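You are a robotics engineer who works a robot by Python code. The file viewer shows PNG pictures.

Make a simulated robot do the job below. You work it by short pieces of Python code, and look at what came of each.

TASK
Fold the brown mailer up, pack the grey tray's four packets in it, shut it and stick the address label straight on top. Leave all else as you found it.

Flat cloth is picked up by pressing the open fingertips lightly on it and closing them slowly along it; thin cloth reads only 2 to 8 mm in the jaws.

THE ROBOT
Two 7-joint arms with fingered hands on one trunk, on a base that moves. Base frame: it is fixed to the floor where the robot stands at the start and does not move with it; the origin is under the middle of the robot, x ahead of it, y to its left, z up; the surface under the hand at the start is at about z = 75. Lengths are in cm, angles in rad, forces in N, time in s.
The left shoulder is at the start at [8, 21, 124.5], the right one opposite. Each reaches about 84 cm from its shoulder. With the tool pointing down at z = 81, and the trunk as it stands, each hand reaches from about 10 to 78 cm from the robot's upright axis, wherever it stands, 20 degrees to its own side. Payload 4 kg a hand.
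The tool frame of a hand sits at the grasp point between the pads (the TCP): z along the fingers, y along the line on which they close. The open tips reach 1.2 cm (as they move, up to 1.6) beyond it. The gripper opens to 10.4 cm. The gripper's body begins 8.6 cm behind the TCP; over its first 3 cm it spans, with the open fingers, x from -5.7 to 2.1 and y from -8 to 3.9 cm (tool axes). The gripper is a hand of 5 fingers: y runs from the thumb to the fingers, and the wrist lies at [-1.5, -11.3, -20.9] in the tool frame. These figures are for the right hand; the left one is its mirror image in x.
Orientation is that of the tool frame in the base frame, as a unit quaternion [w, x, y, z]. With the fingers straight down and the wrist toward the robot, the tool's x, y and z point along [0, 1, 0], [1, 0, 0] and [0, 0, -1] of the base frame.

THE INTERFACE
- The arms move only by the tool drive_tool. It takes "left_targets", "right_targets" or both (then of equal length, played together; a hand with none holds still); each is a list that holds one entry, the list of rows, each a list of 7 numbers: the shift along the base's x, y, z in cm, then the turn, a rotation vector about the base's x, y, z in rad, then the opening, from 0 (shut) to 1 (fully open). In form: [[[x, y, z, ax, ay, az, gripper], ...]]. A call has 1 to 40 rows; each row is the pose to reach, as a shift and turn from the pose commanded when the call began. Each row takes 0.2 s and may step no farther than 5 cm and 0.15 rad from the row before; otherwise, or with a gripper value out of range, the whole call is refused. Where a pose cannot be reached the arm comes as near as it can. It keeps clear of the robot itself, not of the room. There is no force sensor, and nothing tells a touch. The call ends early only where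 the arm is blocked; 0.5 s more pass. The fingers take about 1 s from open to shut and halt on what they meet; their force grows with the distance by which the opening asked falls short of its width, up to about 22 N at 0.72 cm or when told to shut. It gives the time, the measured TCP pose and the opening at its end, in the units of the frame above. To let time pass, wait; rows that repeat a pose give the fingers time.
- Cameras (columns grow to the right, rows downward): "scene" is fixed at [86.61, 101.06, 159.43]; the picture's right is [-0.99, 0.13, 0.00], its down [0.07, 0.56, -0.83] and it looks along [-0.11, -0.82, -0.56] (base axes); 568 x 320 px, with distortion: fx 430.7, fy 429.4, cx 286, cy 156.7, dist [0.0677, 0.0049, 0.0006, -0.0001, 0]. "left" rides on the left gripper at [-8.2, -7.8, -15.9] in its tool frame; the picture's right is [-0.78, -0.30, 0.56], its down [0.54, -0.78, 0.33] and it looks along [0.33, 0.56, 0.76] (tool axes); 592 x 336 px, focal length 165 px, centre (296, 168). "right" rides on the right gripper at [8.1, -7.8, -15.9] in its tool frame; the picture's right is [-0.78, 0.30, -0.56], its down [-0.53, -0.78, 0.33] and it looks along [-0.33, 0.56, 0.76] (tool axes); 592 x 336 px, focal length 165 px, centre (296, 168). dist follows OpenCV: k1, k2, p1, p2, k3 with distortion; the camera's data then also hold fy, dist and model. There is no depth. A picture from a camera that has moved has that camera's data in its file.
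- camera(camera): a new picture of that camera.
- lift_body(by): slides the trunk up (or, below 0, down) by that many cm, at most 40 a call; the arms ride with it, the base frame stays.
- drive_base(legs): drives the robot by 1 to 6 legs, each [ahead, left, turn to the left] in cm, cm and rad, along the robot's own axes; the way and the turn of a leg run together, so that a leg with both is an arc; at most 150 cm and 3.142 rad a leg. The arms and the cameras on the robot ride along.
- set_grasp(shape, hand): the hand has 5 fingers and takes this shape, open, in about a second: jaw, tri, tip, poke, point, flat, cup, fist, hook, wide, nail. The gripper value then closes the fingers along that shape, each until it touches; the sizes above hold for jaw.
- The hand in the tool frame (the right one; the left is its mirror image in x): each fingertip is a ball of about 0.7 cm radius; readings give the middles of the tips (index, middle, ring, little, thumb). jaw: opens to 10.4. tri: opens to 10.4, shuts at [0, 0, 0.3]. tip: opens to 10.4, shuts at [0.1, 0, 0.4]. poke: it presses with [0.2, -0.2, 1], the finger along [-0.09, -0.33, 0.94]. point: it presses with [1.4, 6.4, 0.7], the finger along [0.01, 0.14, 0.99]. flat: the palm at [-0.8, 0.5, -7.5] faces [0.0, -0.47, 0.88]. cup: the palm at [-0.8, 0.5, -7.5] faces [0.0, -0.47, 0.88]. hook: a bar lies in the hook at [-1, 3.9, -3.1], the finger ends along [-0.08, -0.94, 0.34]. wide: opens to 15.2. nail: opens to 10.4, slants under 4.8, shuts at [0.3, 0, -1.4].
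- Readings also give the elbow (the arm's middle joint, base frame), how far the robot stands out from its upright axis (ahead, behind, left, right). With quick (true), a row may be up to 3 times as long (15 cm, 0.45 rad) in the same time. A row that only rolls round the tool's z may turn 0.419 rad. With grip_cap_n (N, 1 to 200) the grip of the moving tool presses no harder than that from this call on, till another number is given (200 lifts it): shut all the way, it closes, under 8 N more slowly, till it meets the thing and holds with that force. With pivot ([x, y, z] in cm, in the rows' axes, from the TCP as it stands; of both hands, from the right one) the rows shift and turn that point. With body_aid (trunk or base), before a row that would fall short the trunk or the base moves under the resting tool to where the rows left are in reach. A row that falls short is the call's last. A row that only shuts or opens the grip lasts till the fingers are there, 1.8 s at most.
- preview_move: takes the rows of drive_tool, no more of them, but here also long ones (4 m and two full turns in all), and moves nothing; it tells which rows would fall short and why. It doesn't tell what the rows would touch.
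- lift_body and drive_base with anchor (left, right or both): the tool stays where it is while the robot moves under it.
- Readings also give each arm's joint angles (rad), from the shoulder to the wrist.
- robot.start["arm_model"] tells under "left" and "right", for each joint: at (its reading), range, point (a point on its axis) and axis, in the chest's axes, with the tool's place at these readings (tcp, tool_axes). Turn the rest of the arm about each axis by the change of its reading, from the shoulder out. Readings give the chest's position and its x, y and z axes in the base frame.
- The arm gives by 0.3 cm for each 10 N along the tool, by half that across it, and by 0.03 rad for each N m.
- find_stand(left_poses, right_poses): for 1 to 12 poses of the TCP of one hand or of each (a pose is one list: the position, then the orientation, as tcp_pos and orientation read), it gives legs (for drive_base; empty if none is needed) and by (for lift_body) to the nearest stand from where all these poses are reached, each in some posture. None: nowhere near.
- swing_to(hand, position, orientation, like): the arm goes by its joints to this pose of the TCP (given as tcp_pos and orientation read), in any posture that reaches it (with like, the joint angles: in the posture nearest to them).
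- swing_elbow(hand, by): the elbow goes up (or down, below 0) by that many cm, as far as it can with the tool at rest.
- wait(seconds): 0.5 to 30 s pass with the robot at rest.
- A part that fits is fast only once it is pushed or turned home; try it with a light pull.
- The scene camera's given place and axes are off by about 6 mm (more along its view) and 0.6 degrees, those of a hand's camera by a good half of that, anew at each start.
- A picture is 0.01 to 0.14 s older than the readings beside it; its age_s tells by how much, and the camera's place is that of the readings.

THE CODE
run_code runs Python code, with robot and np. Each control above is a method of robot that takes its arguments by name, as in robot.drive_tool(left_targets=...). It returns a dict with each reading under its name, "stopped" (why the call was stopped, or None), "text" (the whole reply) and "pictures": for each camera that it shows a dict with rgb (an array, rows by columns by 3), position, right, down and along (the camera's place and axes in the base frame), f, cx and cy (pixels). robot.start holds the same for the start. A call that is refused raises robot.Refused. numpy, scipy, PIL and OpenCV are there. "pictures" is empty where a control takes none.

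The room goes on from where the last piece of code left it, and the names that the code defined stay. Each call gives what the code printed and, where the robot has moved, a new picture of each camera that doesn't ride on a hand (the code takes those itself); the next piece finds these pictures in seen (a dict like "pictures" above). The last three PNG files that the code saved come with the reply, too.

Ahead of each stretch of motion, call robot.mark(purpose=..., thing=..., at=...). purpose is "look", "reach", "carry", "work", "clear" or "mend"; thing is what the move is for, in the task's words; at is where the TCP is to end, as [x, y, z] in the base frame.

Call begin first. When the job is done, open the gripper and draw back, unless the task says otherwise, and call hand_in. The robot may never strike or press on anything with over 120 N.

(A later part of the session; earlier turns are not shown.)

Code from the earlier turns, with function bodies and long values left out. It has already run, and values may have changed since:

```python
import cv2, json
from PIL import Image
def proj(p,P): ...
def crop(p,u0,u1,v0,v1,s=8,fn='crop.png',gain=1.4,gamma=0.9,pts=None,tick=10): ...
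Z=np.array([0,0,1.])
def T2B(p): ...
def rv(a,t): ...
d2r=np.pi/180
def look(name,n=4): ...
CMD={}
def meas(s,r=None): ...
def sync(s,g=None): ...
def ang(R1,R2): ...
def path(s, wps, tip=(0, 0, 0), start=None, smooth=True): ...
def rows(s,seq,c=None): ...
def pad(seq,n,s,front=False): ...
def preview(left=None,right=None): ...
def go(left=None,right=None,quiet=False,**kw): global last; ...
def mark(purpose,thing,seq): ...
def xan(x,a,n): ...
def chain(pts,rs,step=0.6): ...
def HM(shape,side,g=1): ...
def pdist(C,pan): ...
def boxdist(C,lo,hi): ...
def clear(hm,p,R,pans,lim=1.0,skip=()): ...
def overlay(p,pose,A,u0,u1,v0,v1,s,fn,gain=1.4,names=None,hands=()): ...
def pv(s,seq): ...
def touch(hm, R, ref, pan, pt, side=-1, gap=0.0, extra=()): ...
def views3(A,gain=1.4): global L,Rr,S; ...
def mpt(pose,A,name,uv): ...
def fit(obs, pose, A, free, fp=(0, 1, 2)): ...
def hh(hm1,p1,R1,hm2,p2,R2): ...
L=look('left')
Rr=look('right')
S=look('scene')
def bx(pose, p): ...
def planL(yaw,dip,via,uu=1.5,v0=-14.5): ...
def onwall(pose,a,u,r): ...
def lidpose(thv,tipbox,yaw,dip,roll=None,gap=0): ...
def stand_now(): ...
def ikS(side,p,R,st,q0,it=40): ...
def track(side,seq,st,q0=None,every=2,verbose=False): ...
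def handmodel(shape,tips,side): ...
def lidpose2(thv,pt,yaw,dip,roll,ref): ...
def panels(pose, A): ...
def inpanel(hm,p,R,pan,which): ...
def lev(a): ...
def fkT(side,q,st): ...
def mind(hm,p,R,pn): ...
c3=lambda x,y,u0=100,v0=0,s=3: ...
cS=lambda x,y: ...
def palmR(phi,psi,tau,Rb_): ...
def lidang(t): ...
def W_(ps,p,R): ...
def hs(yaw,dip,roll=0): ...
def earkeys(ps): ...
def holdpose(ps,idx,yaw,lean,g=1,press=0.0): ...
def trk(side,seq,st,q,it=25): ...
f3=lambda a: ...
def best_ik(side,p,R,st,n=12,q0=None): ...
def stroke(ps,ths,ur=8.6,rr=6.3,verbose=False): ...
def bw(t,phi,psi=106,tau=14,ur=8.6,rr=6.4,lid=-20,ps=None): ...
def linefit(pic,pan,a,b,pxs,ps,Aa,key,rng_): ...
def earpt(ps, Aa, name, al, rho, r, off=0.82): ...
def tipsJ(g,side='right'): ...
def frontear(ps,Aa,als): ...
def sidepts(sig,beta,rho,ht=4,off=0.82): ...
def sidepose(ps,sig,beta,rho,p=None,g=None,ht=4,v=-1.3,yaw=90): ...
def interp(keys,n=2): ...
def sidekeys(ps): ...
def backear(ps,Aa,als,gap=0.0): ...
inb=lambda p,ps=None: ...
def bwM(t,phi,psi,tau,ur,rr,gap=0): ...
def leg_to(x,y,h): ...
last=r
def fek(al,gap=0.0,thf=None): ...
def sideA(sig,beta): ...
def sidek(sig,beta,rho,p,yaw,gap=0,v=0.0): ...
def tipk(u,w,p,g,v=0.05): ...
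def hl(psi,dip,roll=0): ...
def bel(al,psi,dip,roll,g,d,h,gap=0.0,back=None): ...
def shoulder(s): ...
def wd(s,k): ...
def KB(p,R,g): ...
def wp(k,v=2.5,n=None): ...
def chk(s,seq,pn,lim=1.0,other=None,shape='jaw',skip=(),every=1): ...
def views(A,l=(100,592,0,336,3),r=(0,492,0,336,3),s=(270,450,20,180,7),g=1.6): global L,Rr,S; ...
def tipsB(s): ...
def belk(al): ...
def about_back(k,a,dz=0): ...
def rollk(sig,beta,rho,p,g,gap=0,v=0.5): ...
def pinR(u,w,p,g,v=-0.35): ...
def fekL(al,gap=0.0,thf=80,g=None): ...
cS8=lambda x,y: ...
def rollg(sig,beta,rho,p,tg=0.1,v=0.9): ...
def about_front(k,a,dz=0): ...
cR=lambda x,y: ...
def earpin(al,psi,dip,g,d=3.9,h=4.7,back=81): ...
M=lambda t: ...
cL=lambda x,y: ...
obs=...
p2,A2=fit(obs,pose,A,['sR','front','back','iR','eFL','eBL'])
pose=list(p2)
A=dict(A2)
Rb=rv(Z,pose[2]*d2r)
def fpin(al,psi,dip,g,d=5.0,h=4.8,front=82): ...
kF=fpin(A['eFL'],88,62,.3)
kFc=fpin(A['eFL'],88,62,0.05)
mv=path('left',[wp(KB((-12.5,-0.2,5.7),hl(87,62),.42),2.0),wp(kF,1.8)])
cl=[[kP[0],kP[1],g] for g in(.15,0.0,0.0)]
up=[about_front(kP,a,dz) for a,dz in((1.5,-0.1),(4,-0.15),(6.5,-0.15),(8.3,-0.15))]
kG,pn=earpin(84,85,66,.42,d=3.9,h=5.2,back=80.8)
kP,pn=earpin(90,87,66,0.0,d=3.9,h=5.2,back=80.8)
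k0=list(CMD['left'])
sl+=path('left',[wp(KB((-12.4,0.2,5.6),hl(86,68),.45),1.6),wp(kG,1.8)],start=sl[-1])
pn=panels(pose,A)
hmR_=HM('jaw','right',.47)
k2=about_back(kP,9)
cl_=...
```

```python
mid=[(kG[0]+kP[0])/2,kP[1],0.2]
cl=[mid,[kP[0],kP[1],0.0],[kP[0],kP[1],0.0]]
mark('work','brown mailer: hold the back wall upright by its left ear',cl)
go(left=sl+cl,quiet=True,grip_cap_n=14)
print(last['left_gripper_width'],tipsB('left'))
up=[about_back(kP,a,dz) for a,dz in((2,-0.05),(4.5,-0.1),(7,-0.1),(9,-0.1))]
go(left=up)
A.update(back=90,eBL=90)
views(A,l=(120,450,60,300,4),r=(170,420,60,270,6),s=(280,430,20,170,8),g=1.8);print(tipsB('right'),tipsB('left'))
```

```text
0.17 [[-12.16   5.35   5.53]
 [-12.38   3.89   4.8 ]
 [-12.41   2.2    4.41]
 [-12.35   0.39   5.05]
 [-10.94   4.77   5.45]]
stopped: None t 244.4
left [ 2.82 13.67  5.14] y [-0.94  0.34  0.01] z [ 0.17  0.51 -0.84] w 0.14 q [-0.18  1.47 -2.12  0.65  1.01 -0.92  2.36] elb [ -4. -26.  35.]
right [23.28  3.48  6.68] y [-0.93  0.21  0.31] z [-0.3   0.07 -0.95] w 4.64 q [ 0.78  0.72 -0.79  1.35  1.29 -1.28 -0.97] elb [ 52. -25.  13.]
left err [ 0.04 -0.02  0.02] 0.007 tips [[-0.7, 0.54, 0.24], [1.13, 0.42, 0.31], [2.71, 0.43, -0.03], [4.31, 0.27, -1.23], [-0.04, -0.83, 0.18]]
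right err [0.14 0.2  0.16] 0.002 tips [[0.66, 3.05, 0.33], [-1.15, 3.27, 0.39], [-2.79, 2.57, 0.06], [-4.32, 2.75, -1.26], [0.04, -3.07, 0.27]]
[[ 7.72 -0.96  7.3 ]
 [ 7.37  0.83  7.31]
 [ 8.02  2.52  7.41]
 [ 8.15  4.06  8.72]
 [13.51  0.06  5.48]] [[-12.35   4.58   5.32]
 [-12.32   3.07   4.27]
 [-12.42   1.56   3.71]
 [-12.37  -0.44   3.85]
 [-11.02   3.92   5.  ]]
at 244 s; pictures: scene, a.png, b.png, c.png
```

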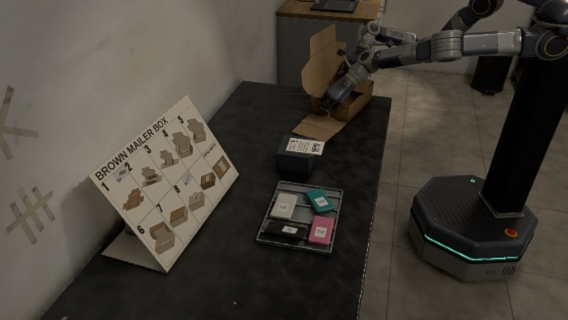

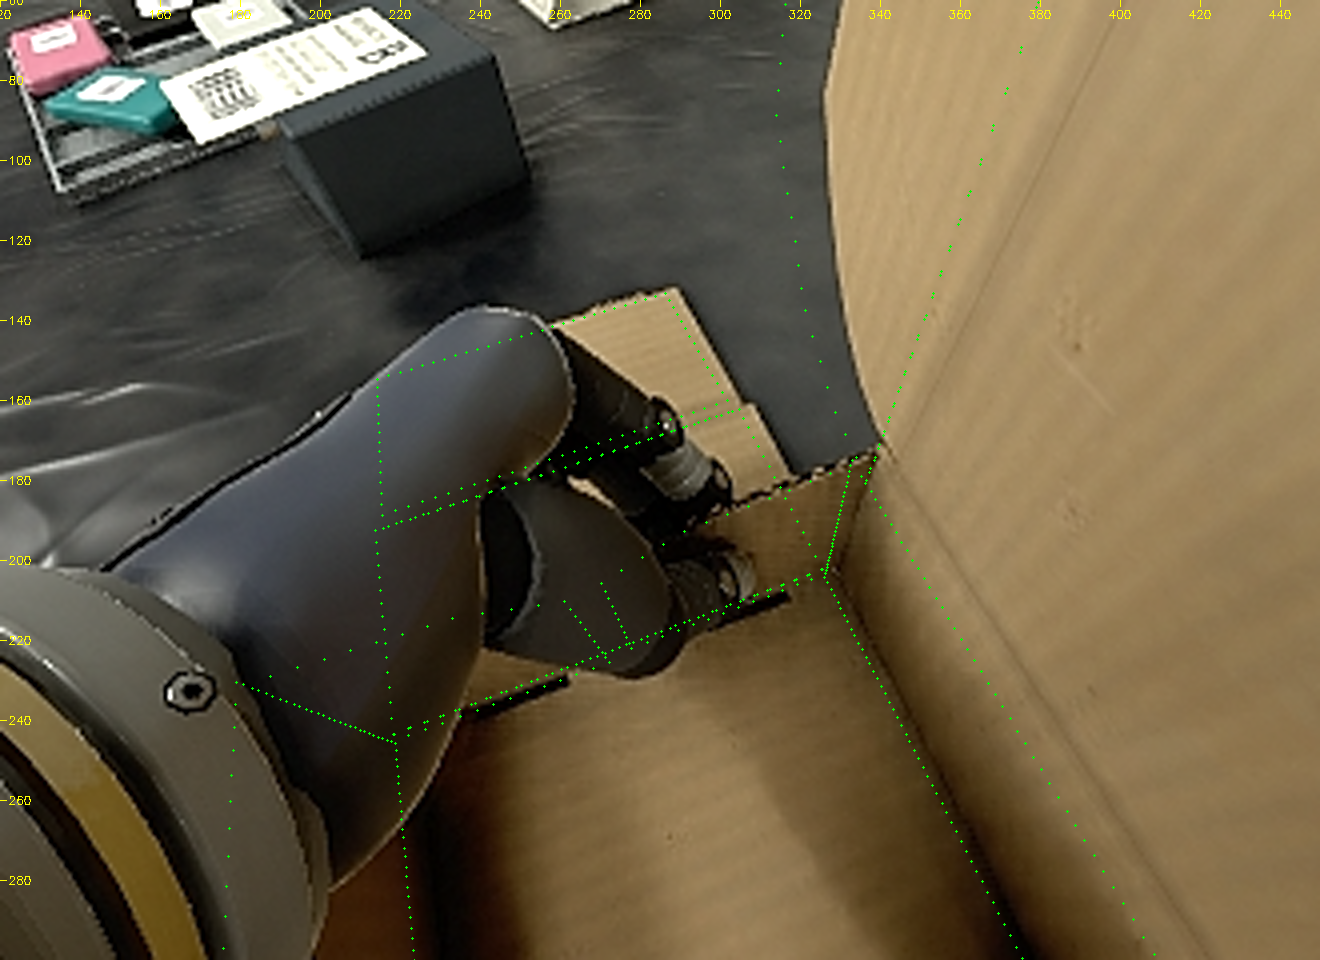

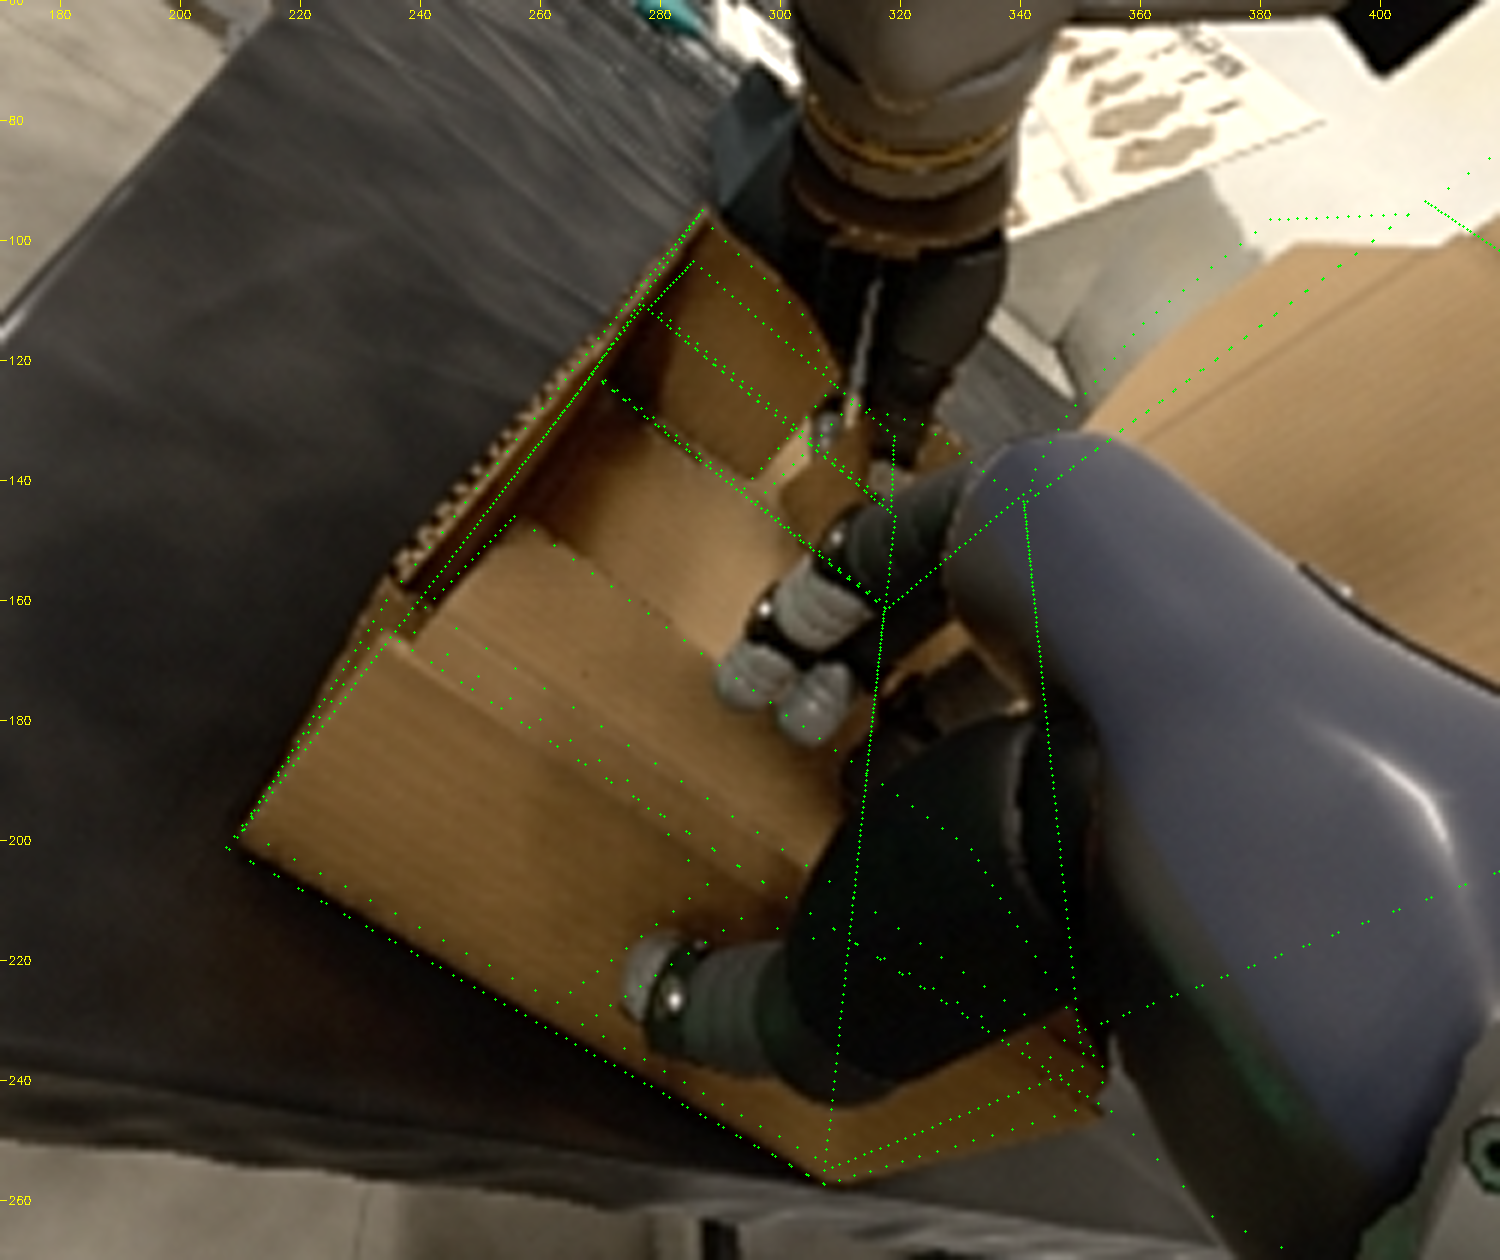

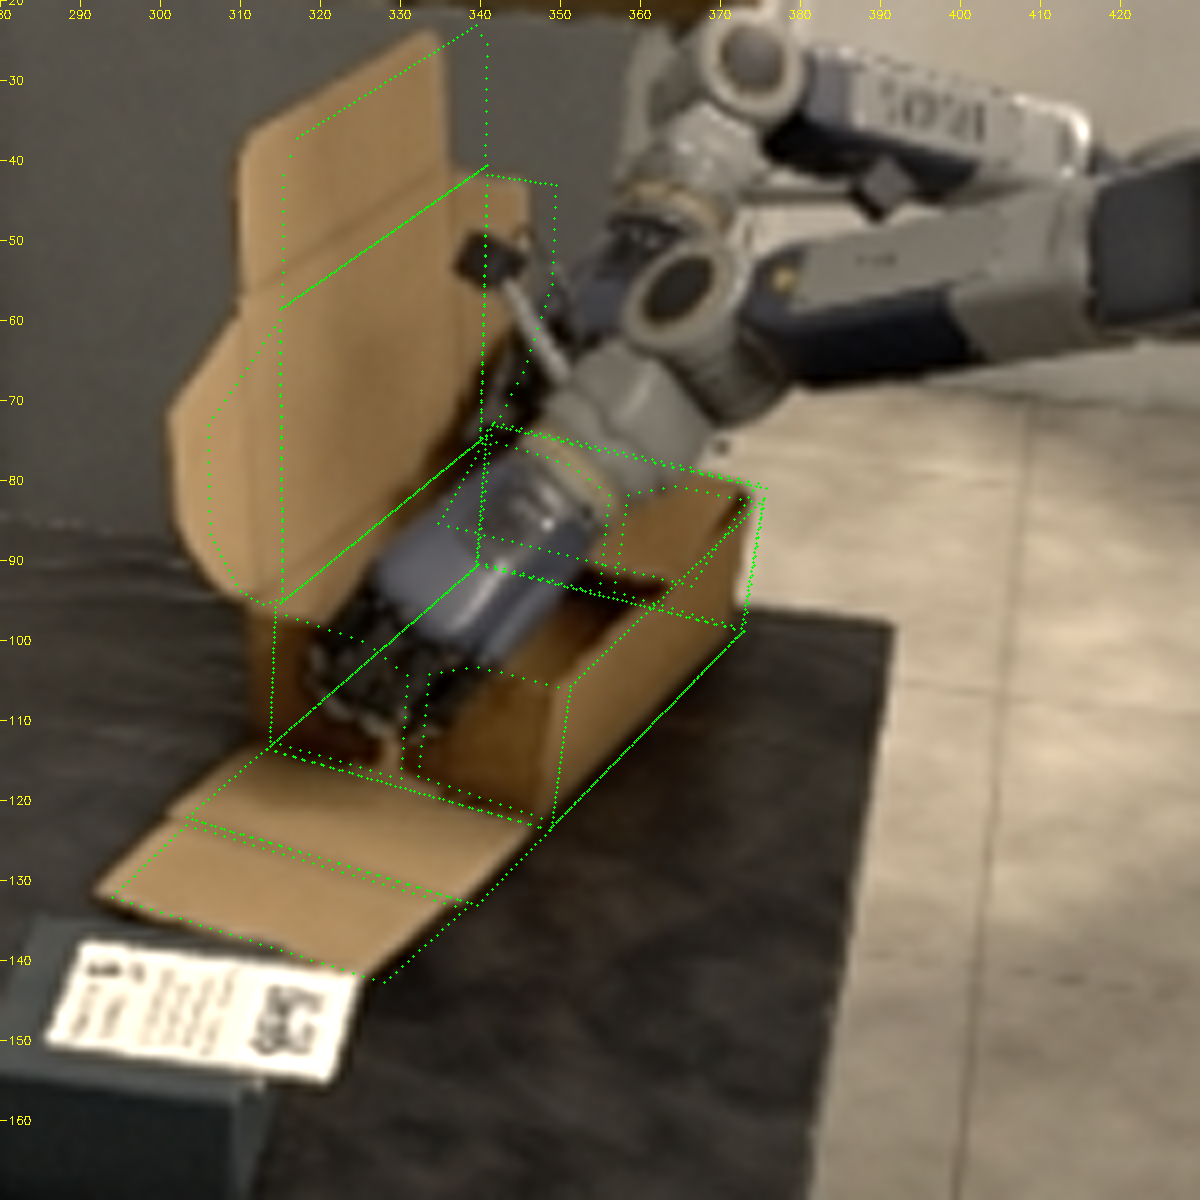

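```python
up=[about_back(kP,a,dz) for a,dz in((10.5,-0.2),(12,-0.25))]
sq=[list(CMD['right'])]+cl_[:6]
mark('work','brown mailer: right inner wall',sq)
r=go(left=up,right=sq,grip_cap_n=20)
print([l for l in r['text'].split('\n') if l.split(':')[0] not in last])
A.update(back=89,sR=90,tR=83,iR=83,front=87)
views(A,l=(120,450,60,300,4),r=(170,420,60,270,6),s=(280,430,20,170,8),g=1.8);print(tipsB('right'),tipsB('left'))
```

```text
stopped: None t 246.4
left [ 2.62 13.37  4.79] y [-0.94  0.34  0.01] z [ 0.19  0.55 -0.81] w 0.0 q [-0.14  1.47 -2.14  0.72  0.93 -0.88  2.49] elb [ -4. -27.  35.]
right [23.59  3.23  3.84] y [-0.96  0.29  0.04] z [-0.04  0.01 -1.  ] w 2.52 q [ 0.71  0.78 -0.88  1.34  1.06 -1.33 -0.74] elb [ 51. -23.  15.]
left err [-0.08 -0.07  0.03] 0.004 tips [[-0.56, 0.48, 0.46], [0.98, 0.46, 0.22], [2.69, 0.28, 0.02], [4.31, 0.27, -1.23], [0.02, -0.7, 0.21]]
right err [-0.03  0.27  0.4 ] 0.01 tips [[0.45, 1.39, 0.18], [-1.1, 1.96, 0.2], [-2.8, 2.27, 0.03], [-4.3, 1.92, -1.23], [0.08, -1.12, -0.02]]
[]
[[ 9.64 -0.69  3.72]
 [ 9.08  0.86  3.73]
 [ 8.79  2.57  3.91]
 [ 9.2   4.06  5.15]
 [12.16 -0.33  3.81]] [[-12.4    4.24   4.75]
 [-12.46   2.85   4.04]
 [-12.37   1.34   3.2 ]
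 [-12.48  -0.7    3.26]
 [-11.25   3.56   4.6 ]]
at 247 s; pictures: scene, a.png, b.png, c.png
```

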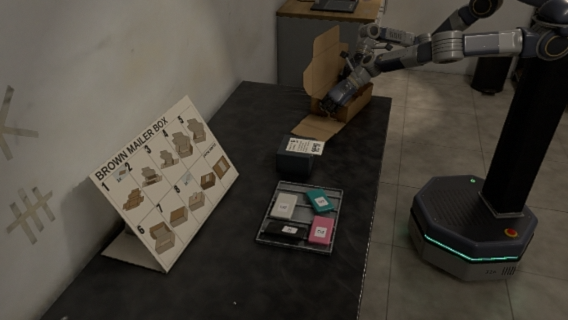

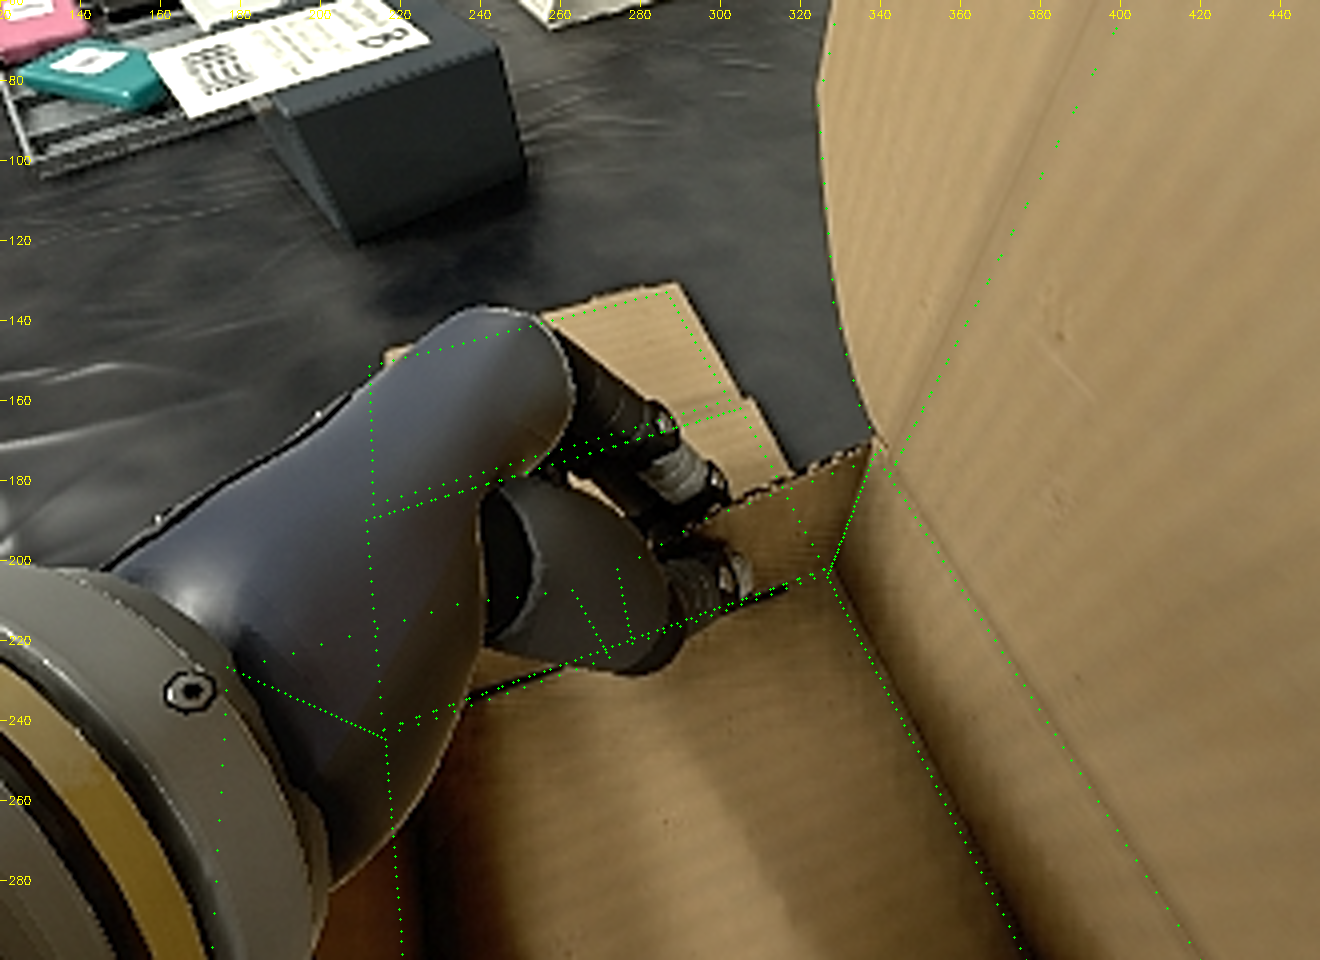

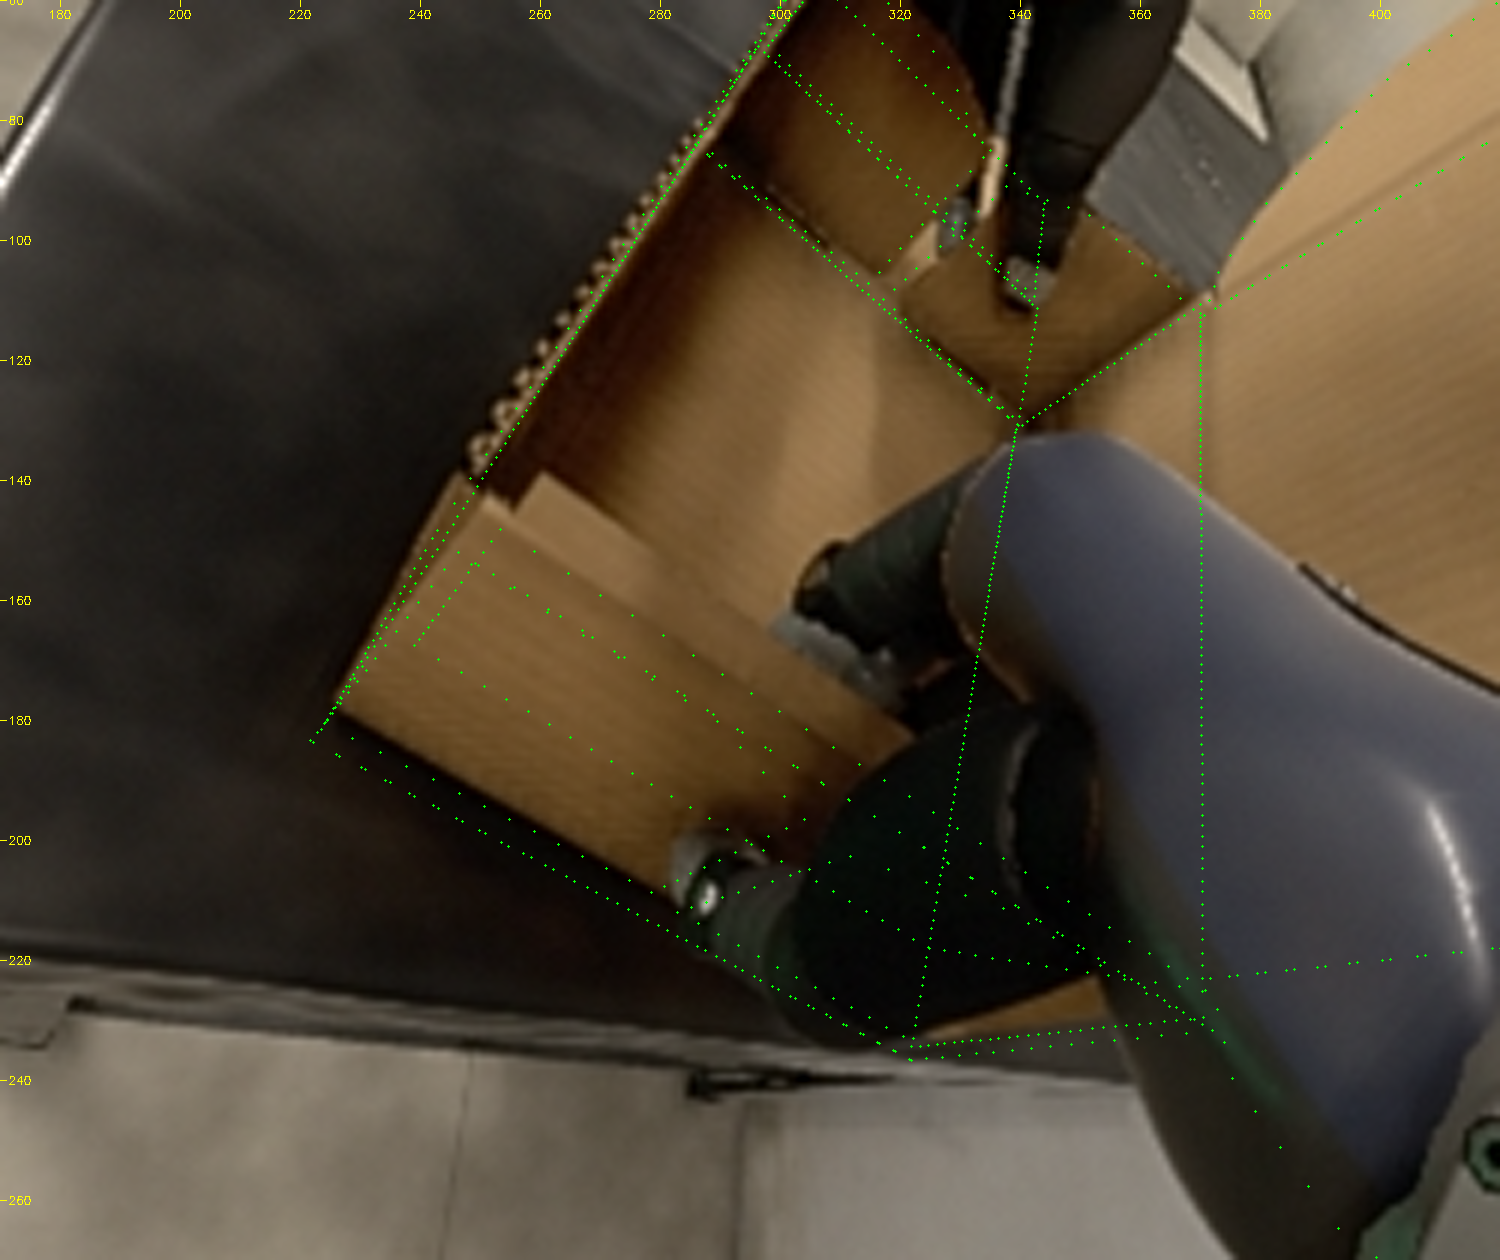

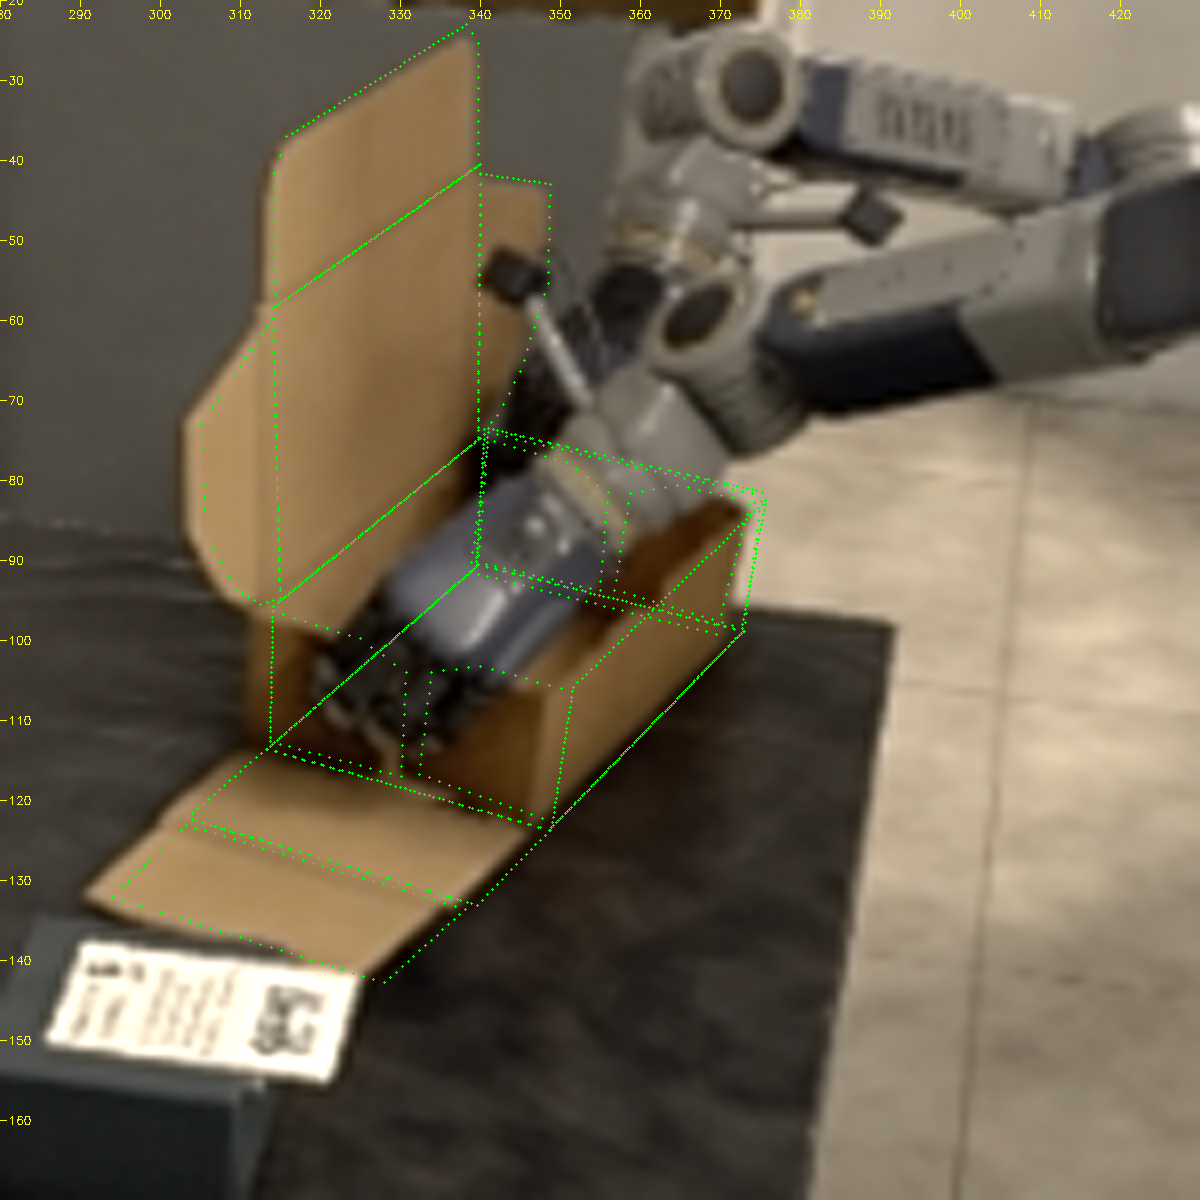

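```python
sq=[pinR(11.15,3.2,2,.1,-0.4),pinR(11.2,2.9,1,0,-0.4),pinR(11.25,2.6,0,0,-0.4),pinR(11.25,2.6,0,0,-0.4)]
mark('work','brown mailer: right inner wall, tabs into slots',sq)
r=go(right=sq,grip_cap_n=200)
print(r['text'])
A.update(tR=90,iR=90)
views(A,l=(120,450,60,300,4),r=(170,420,60,270,6),s=(280,430,20,170,8),g=1.8);print(tipsB('right'),tipsB('left'))
```

```text
stopped: None t 248.3
left [ 2.68 13.51  4.88] y [-0.94  0.34  0.01] z [ 0.19  0.56 -0.81] w 0.0 q [-0.15  1.46 -2.14  0.71  0.93 -0.88  2.48] elb [ -4. -27.  35.]
right [23.6   3.29  3.53] y [-0.96  0.29  0.01] z [-0.    0.01 -1.  ] w 1.42 q [ 0.69  0.8  -0.89  1.32  1.04 -1.34 -0.71] elb [ 51. -22.  15.]
left err [-0.02  0.07  0.12] 0.008 tips [[-0.11, 0.58, 0.35], [0.99, 0.4, 0.3], [2.73, 0.18, -0.14], [4.31, 0.27, -1.23], [0.13, -0.71, 0.16]]
right err [-0.15  0.27  0.93] 0.009 tips [[0.63, 1.11, 0.31], [-1.17, 1.16, 0.16], [-2.71, 1.28, -0.11], [-4.33, 1.26, -1.16], [-0.04, -0.7, 0.06]]
clock: 248.3
left_tcp_pos: [52.69, -45.27, 79.88]
left_orientation: [0.292, 0.346, 0.885, -0.107]
left_gripper_width: 0.0
left_shape: jaw
left_fingertips: [[-0.11, 0.58, 0.35], [0.99, 0.4, 0.3], [2.73, 0.18, -0.14], [4.31, 0.27, -1.23], [0.13, -0.71, 0.16]]
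left_joint angles: [-0.147, 1.463, -2.142, 0.709, 0.932, -0.881, 2.485]
left_elbow: [18.45, -23.27, 109.63]
right_tcp_pos: [35.21, -60.65, 78.53]
right_orientation: [0.003, 0.338, 0.941, 0.002]
right_gripper_width: 1.42
right_shape: jaw
right_fingertips: [[0.63, 1.11, 0.31], [-1.17, 1.16, 0.16], [-2.71, 1.28, -0.11], [-4.33, 1.26, -1.16], [-0.04, -0.7, 0.06]]
right_joint angles: [0.688, 0.805, -0.894, 1.323, 1.042, -1.34, -0.71]
right_elbow: [0.92, -76.18, 90.22]
right joints allow a turn about the tool's z of: [2.094, -1.571]
trunk travel left (down, up): [-48.9, 35.1]
robot x, y, heading: [-20.27, -39.54, -0.052]
stands out: [75.0, 27.0, 28.3, 42.3]
chest position: [-20.18, -39.67, 111.66]
chest axes: [[0.9986, -0.0525, -0.0016], [0.0525, 0.9986, 0.0007], [0.0016, -0.0007, 1.0]]
[[ 9.91 -0.8   3.22]
 [ 9.87  1.    3.38]
 [ 9.76  2.53  3.66]
 [ 9.8   4.15  4.72]
 [11.72 -0.15  3.47]] [[-12.51   3.97   4.67]
 [-12.39   3.05   4.06]
 [-12.27   1.37   3.38]
 [-12.47  -0.54   3.33]
 [-11.24   3.59   4.67]]
at 248 s; pictures: scene, a.png, b.png, c.png
```

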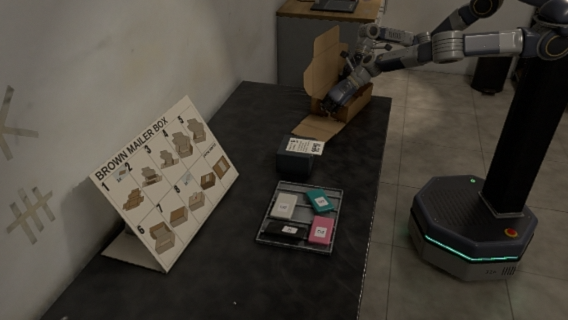

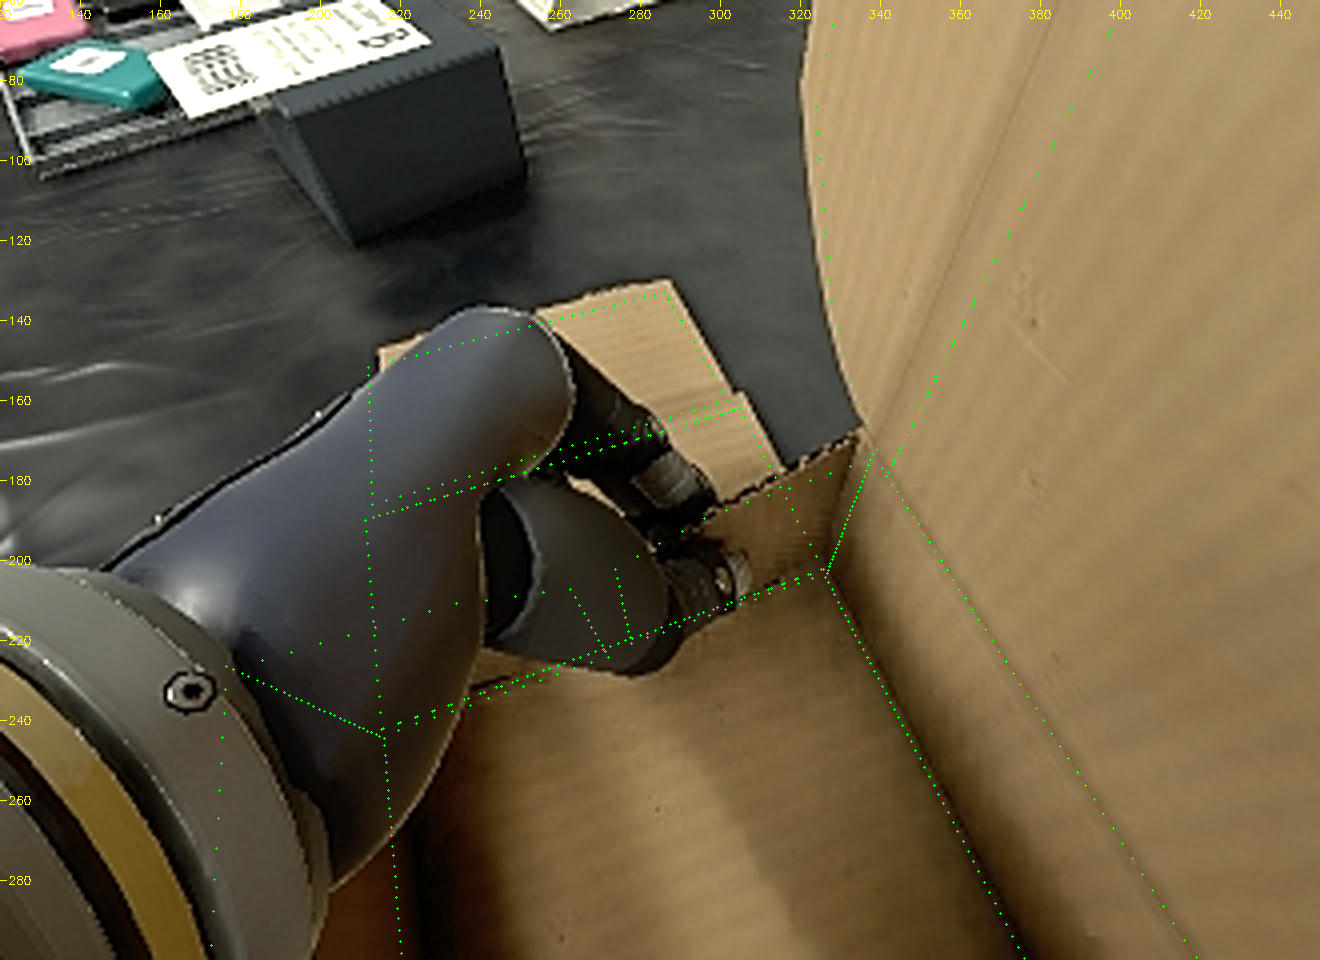

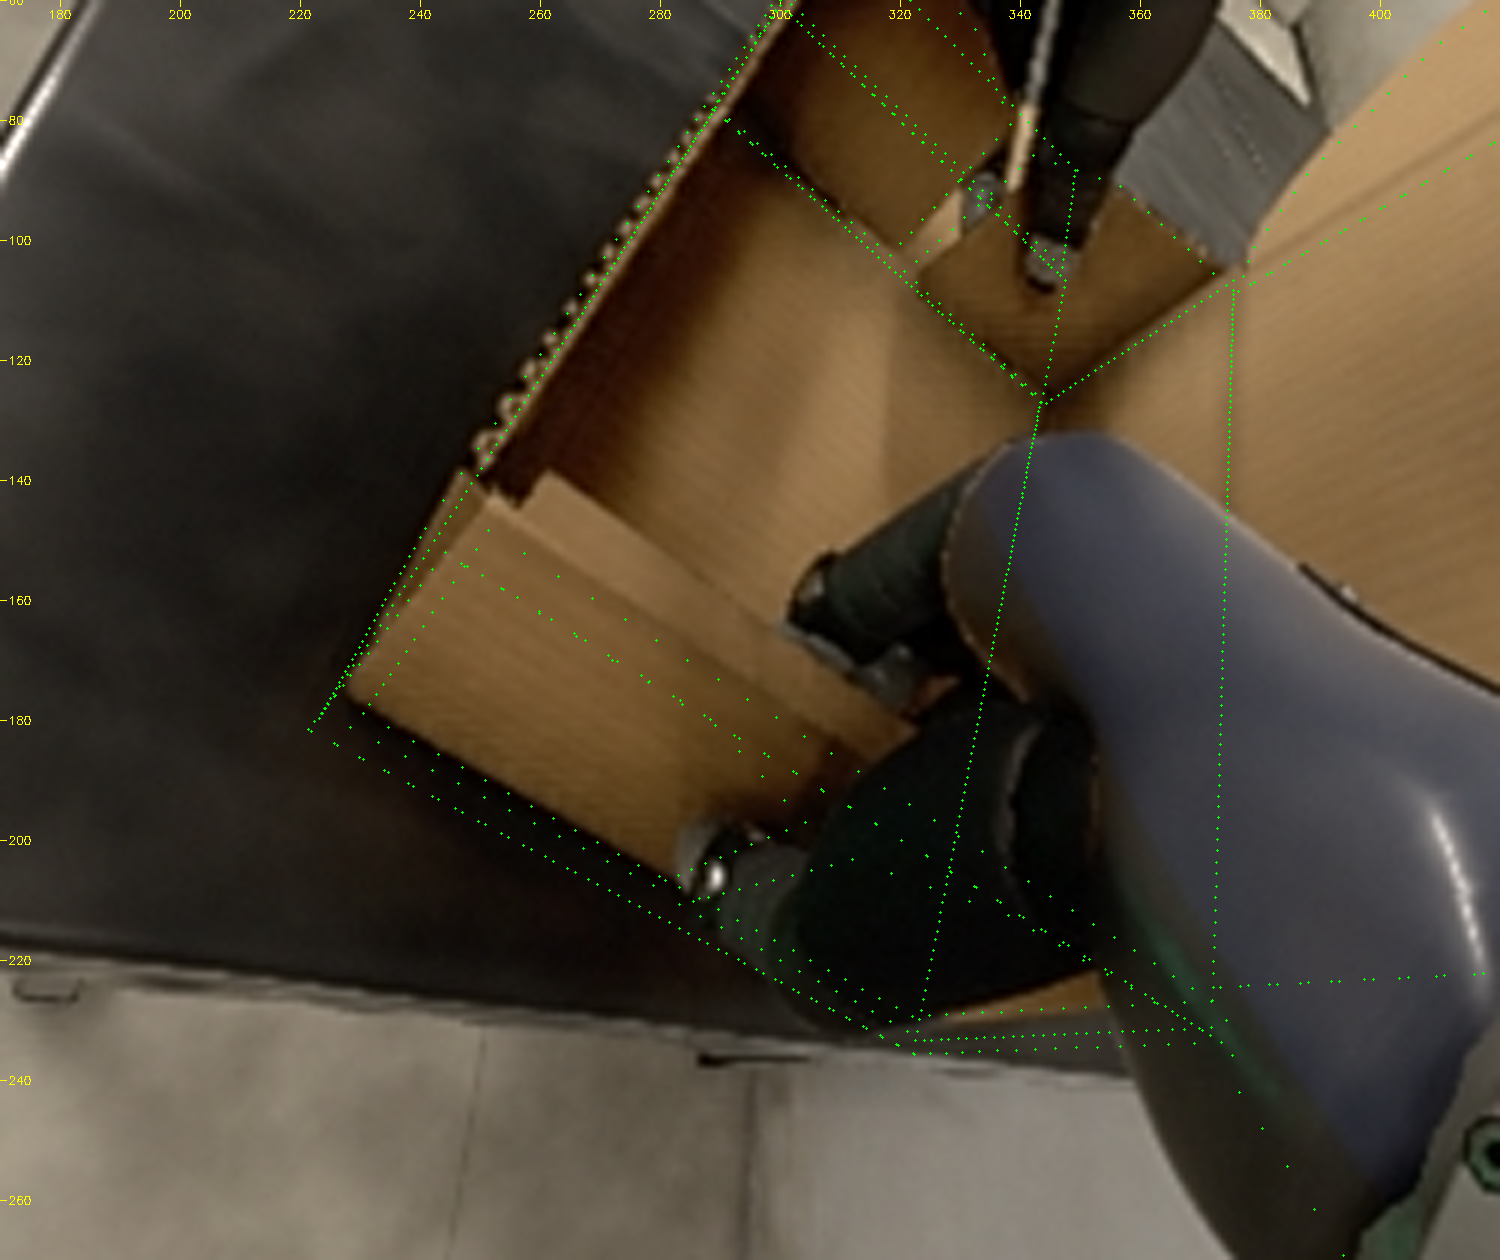

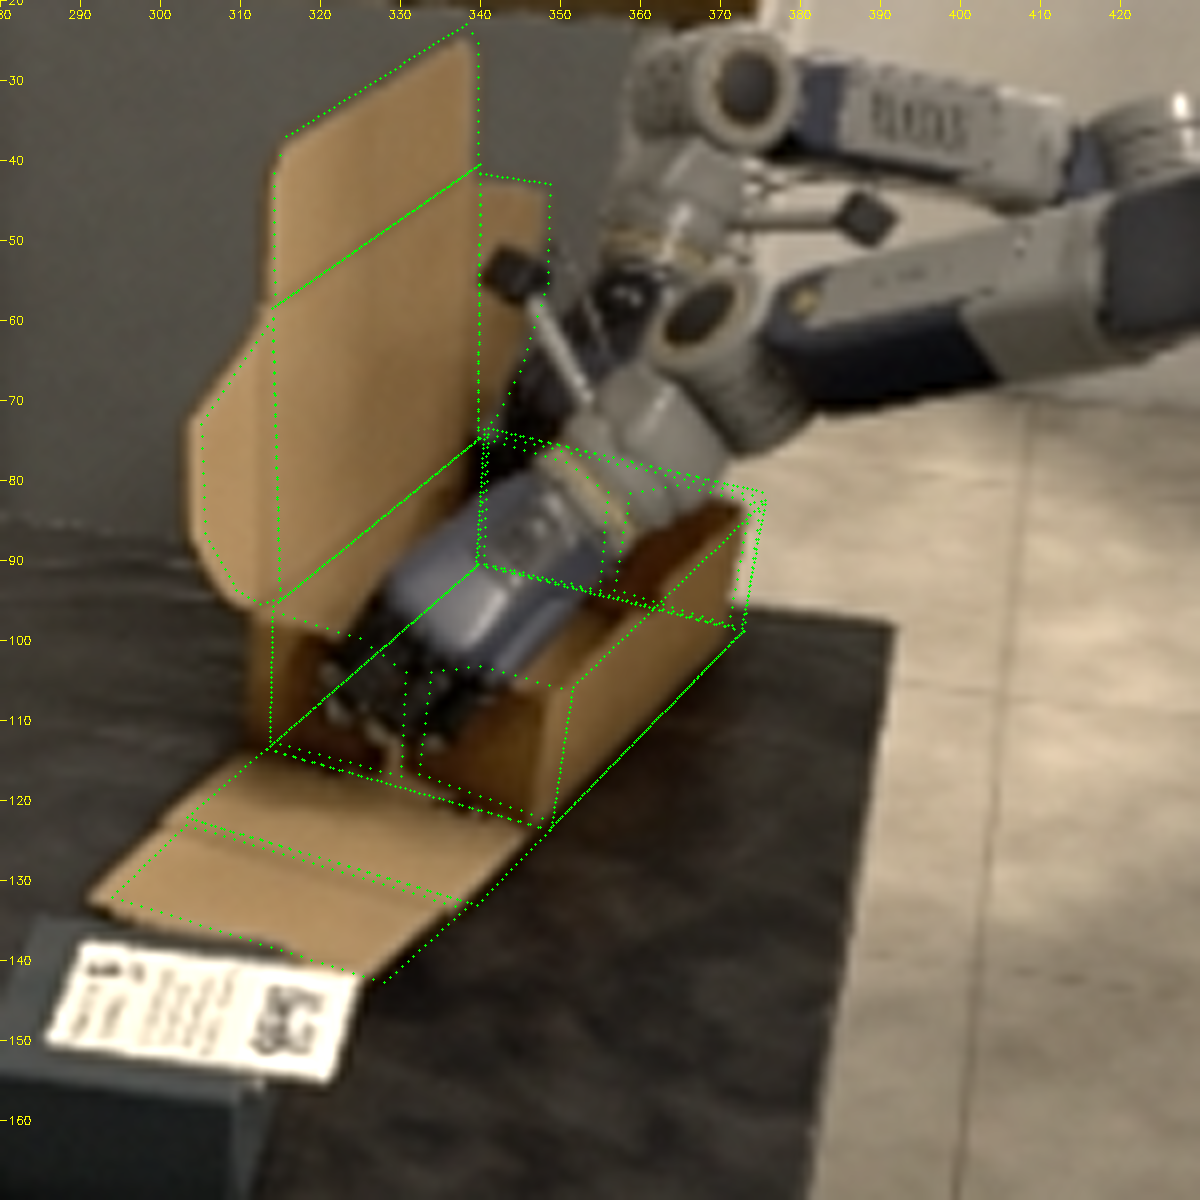

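```python
crop(Rr,222,292,120,185,s=20,fn='a.png',gain=2.4)
obs=[(Rr,'sR',(12.1,-7.75),cR(347,695)),(Rr,'sR',(20.1,-7.75),cR(487,497)),(Rr,'front',(11.8,-15.43),cR(483,452)),(Rr,'eBL',(-19.1,8),cR(917,280)),(Rr,'base',(-11.8,7.7),cR(1047,397)),(Rr,'back',(-11.8,15.45),cR(1238,268)),
(L,'iL',(-28.28,7.1),cL(671,280)),(L,'sL',(-20.1,7.75),cL(745,393)),(L,'iL',(-28.28,-7.1),cL(378,348)),(L,'back',(-11.8,15.45),cL(864,428)),
(S,'tuck',(9.9,37.6),cS8(462,42)),(S,'tuck',(-9.9,37.6),cS8(276,150)),(S,'iL',(-28.28,7.1),cS8(88,897)),(S,'front',(-11.8,-7.7),cS8(535,822))]
p2,A2=fit(obs,pose,A,['sR','front','back','eBL'])
im=crop(Rr,222,292,120,185,s=20,fn=None,gain=2.4)
for t_,col in((55,(0,255,0)),(90,(255,0,0)),(115,(0,128,255))):
    a={**A2,'tR':t_,'iR':180-t_}
    for n in('tR','iR'):
        Rp,tt,_=panels(p2,a)[n]
        for v in np.arange(-7.45,-3,0.5):
            q=proj(Rr,T2B(Rp@np.array([20.72,v,-0.125])+tt));cv2.circle(im,(int((q[0]-222)*20),int((q[1]-120)*20)),3,col,-1)
Rp,tt,_=panels(p2,A2)['sR']
for v in np.arange(-7.75,-3,0.5):
    for n in(-0.125,0.125):
        q=proj(Rr,T2B(Rp@np.array([20.1,v,n])+tt));cv2.circle(im,(int((q[0]-222)*20),int((q[1]-120)*20)),3,(255,255,255),-1)
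Image.fromarray(im).save('b.png')
```

```text
pose [ 12.11   7.17 -17.35   0.  ] {'sR': np.float64(88.9), 'front': np.float64(86.9), 'back': np.float64(89.9), 'eBL': np.float64(96.9)} res [-0.1 -2.3  0.3  0.2 -1.7  2.7 -0.7 -0.1  0.6  0.   0.3  0.2 -0.1 -0.7
 -0.7 -0.9  0.8 -0.6  0.1 -1.1  1.  -1.4 -0.4  0.2  0.2  0.7 -0.2  1.7]
at 248 s; pictures: a.png, b.png
```

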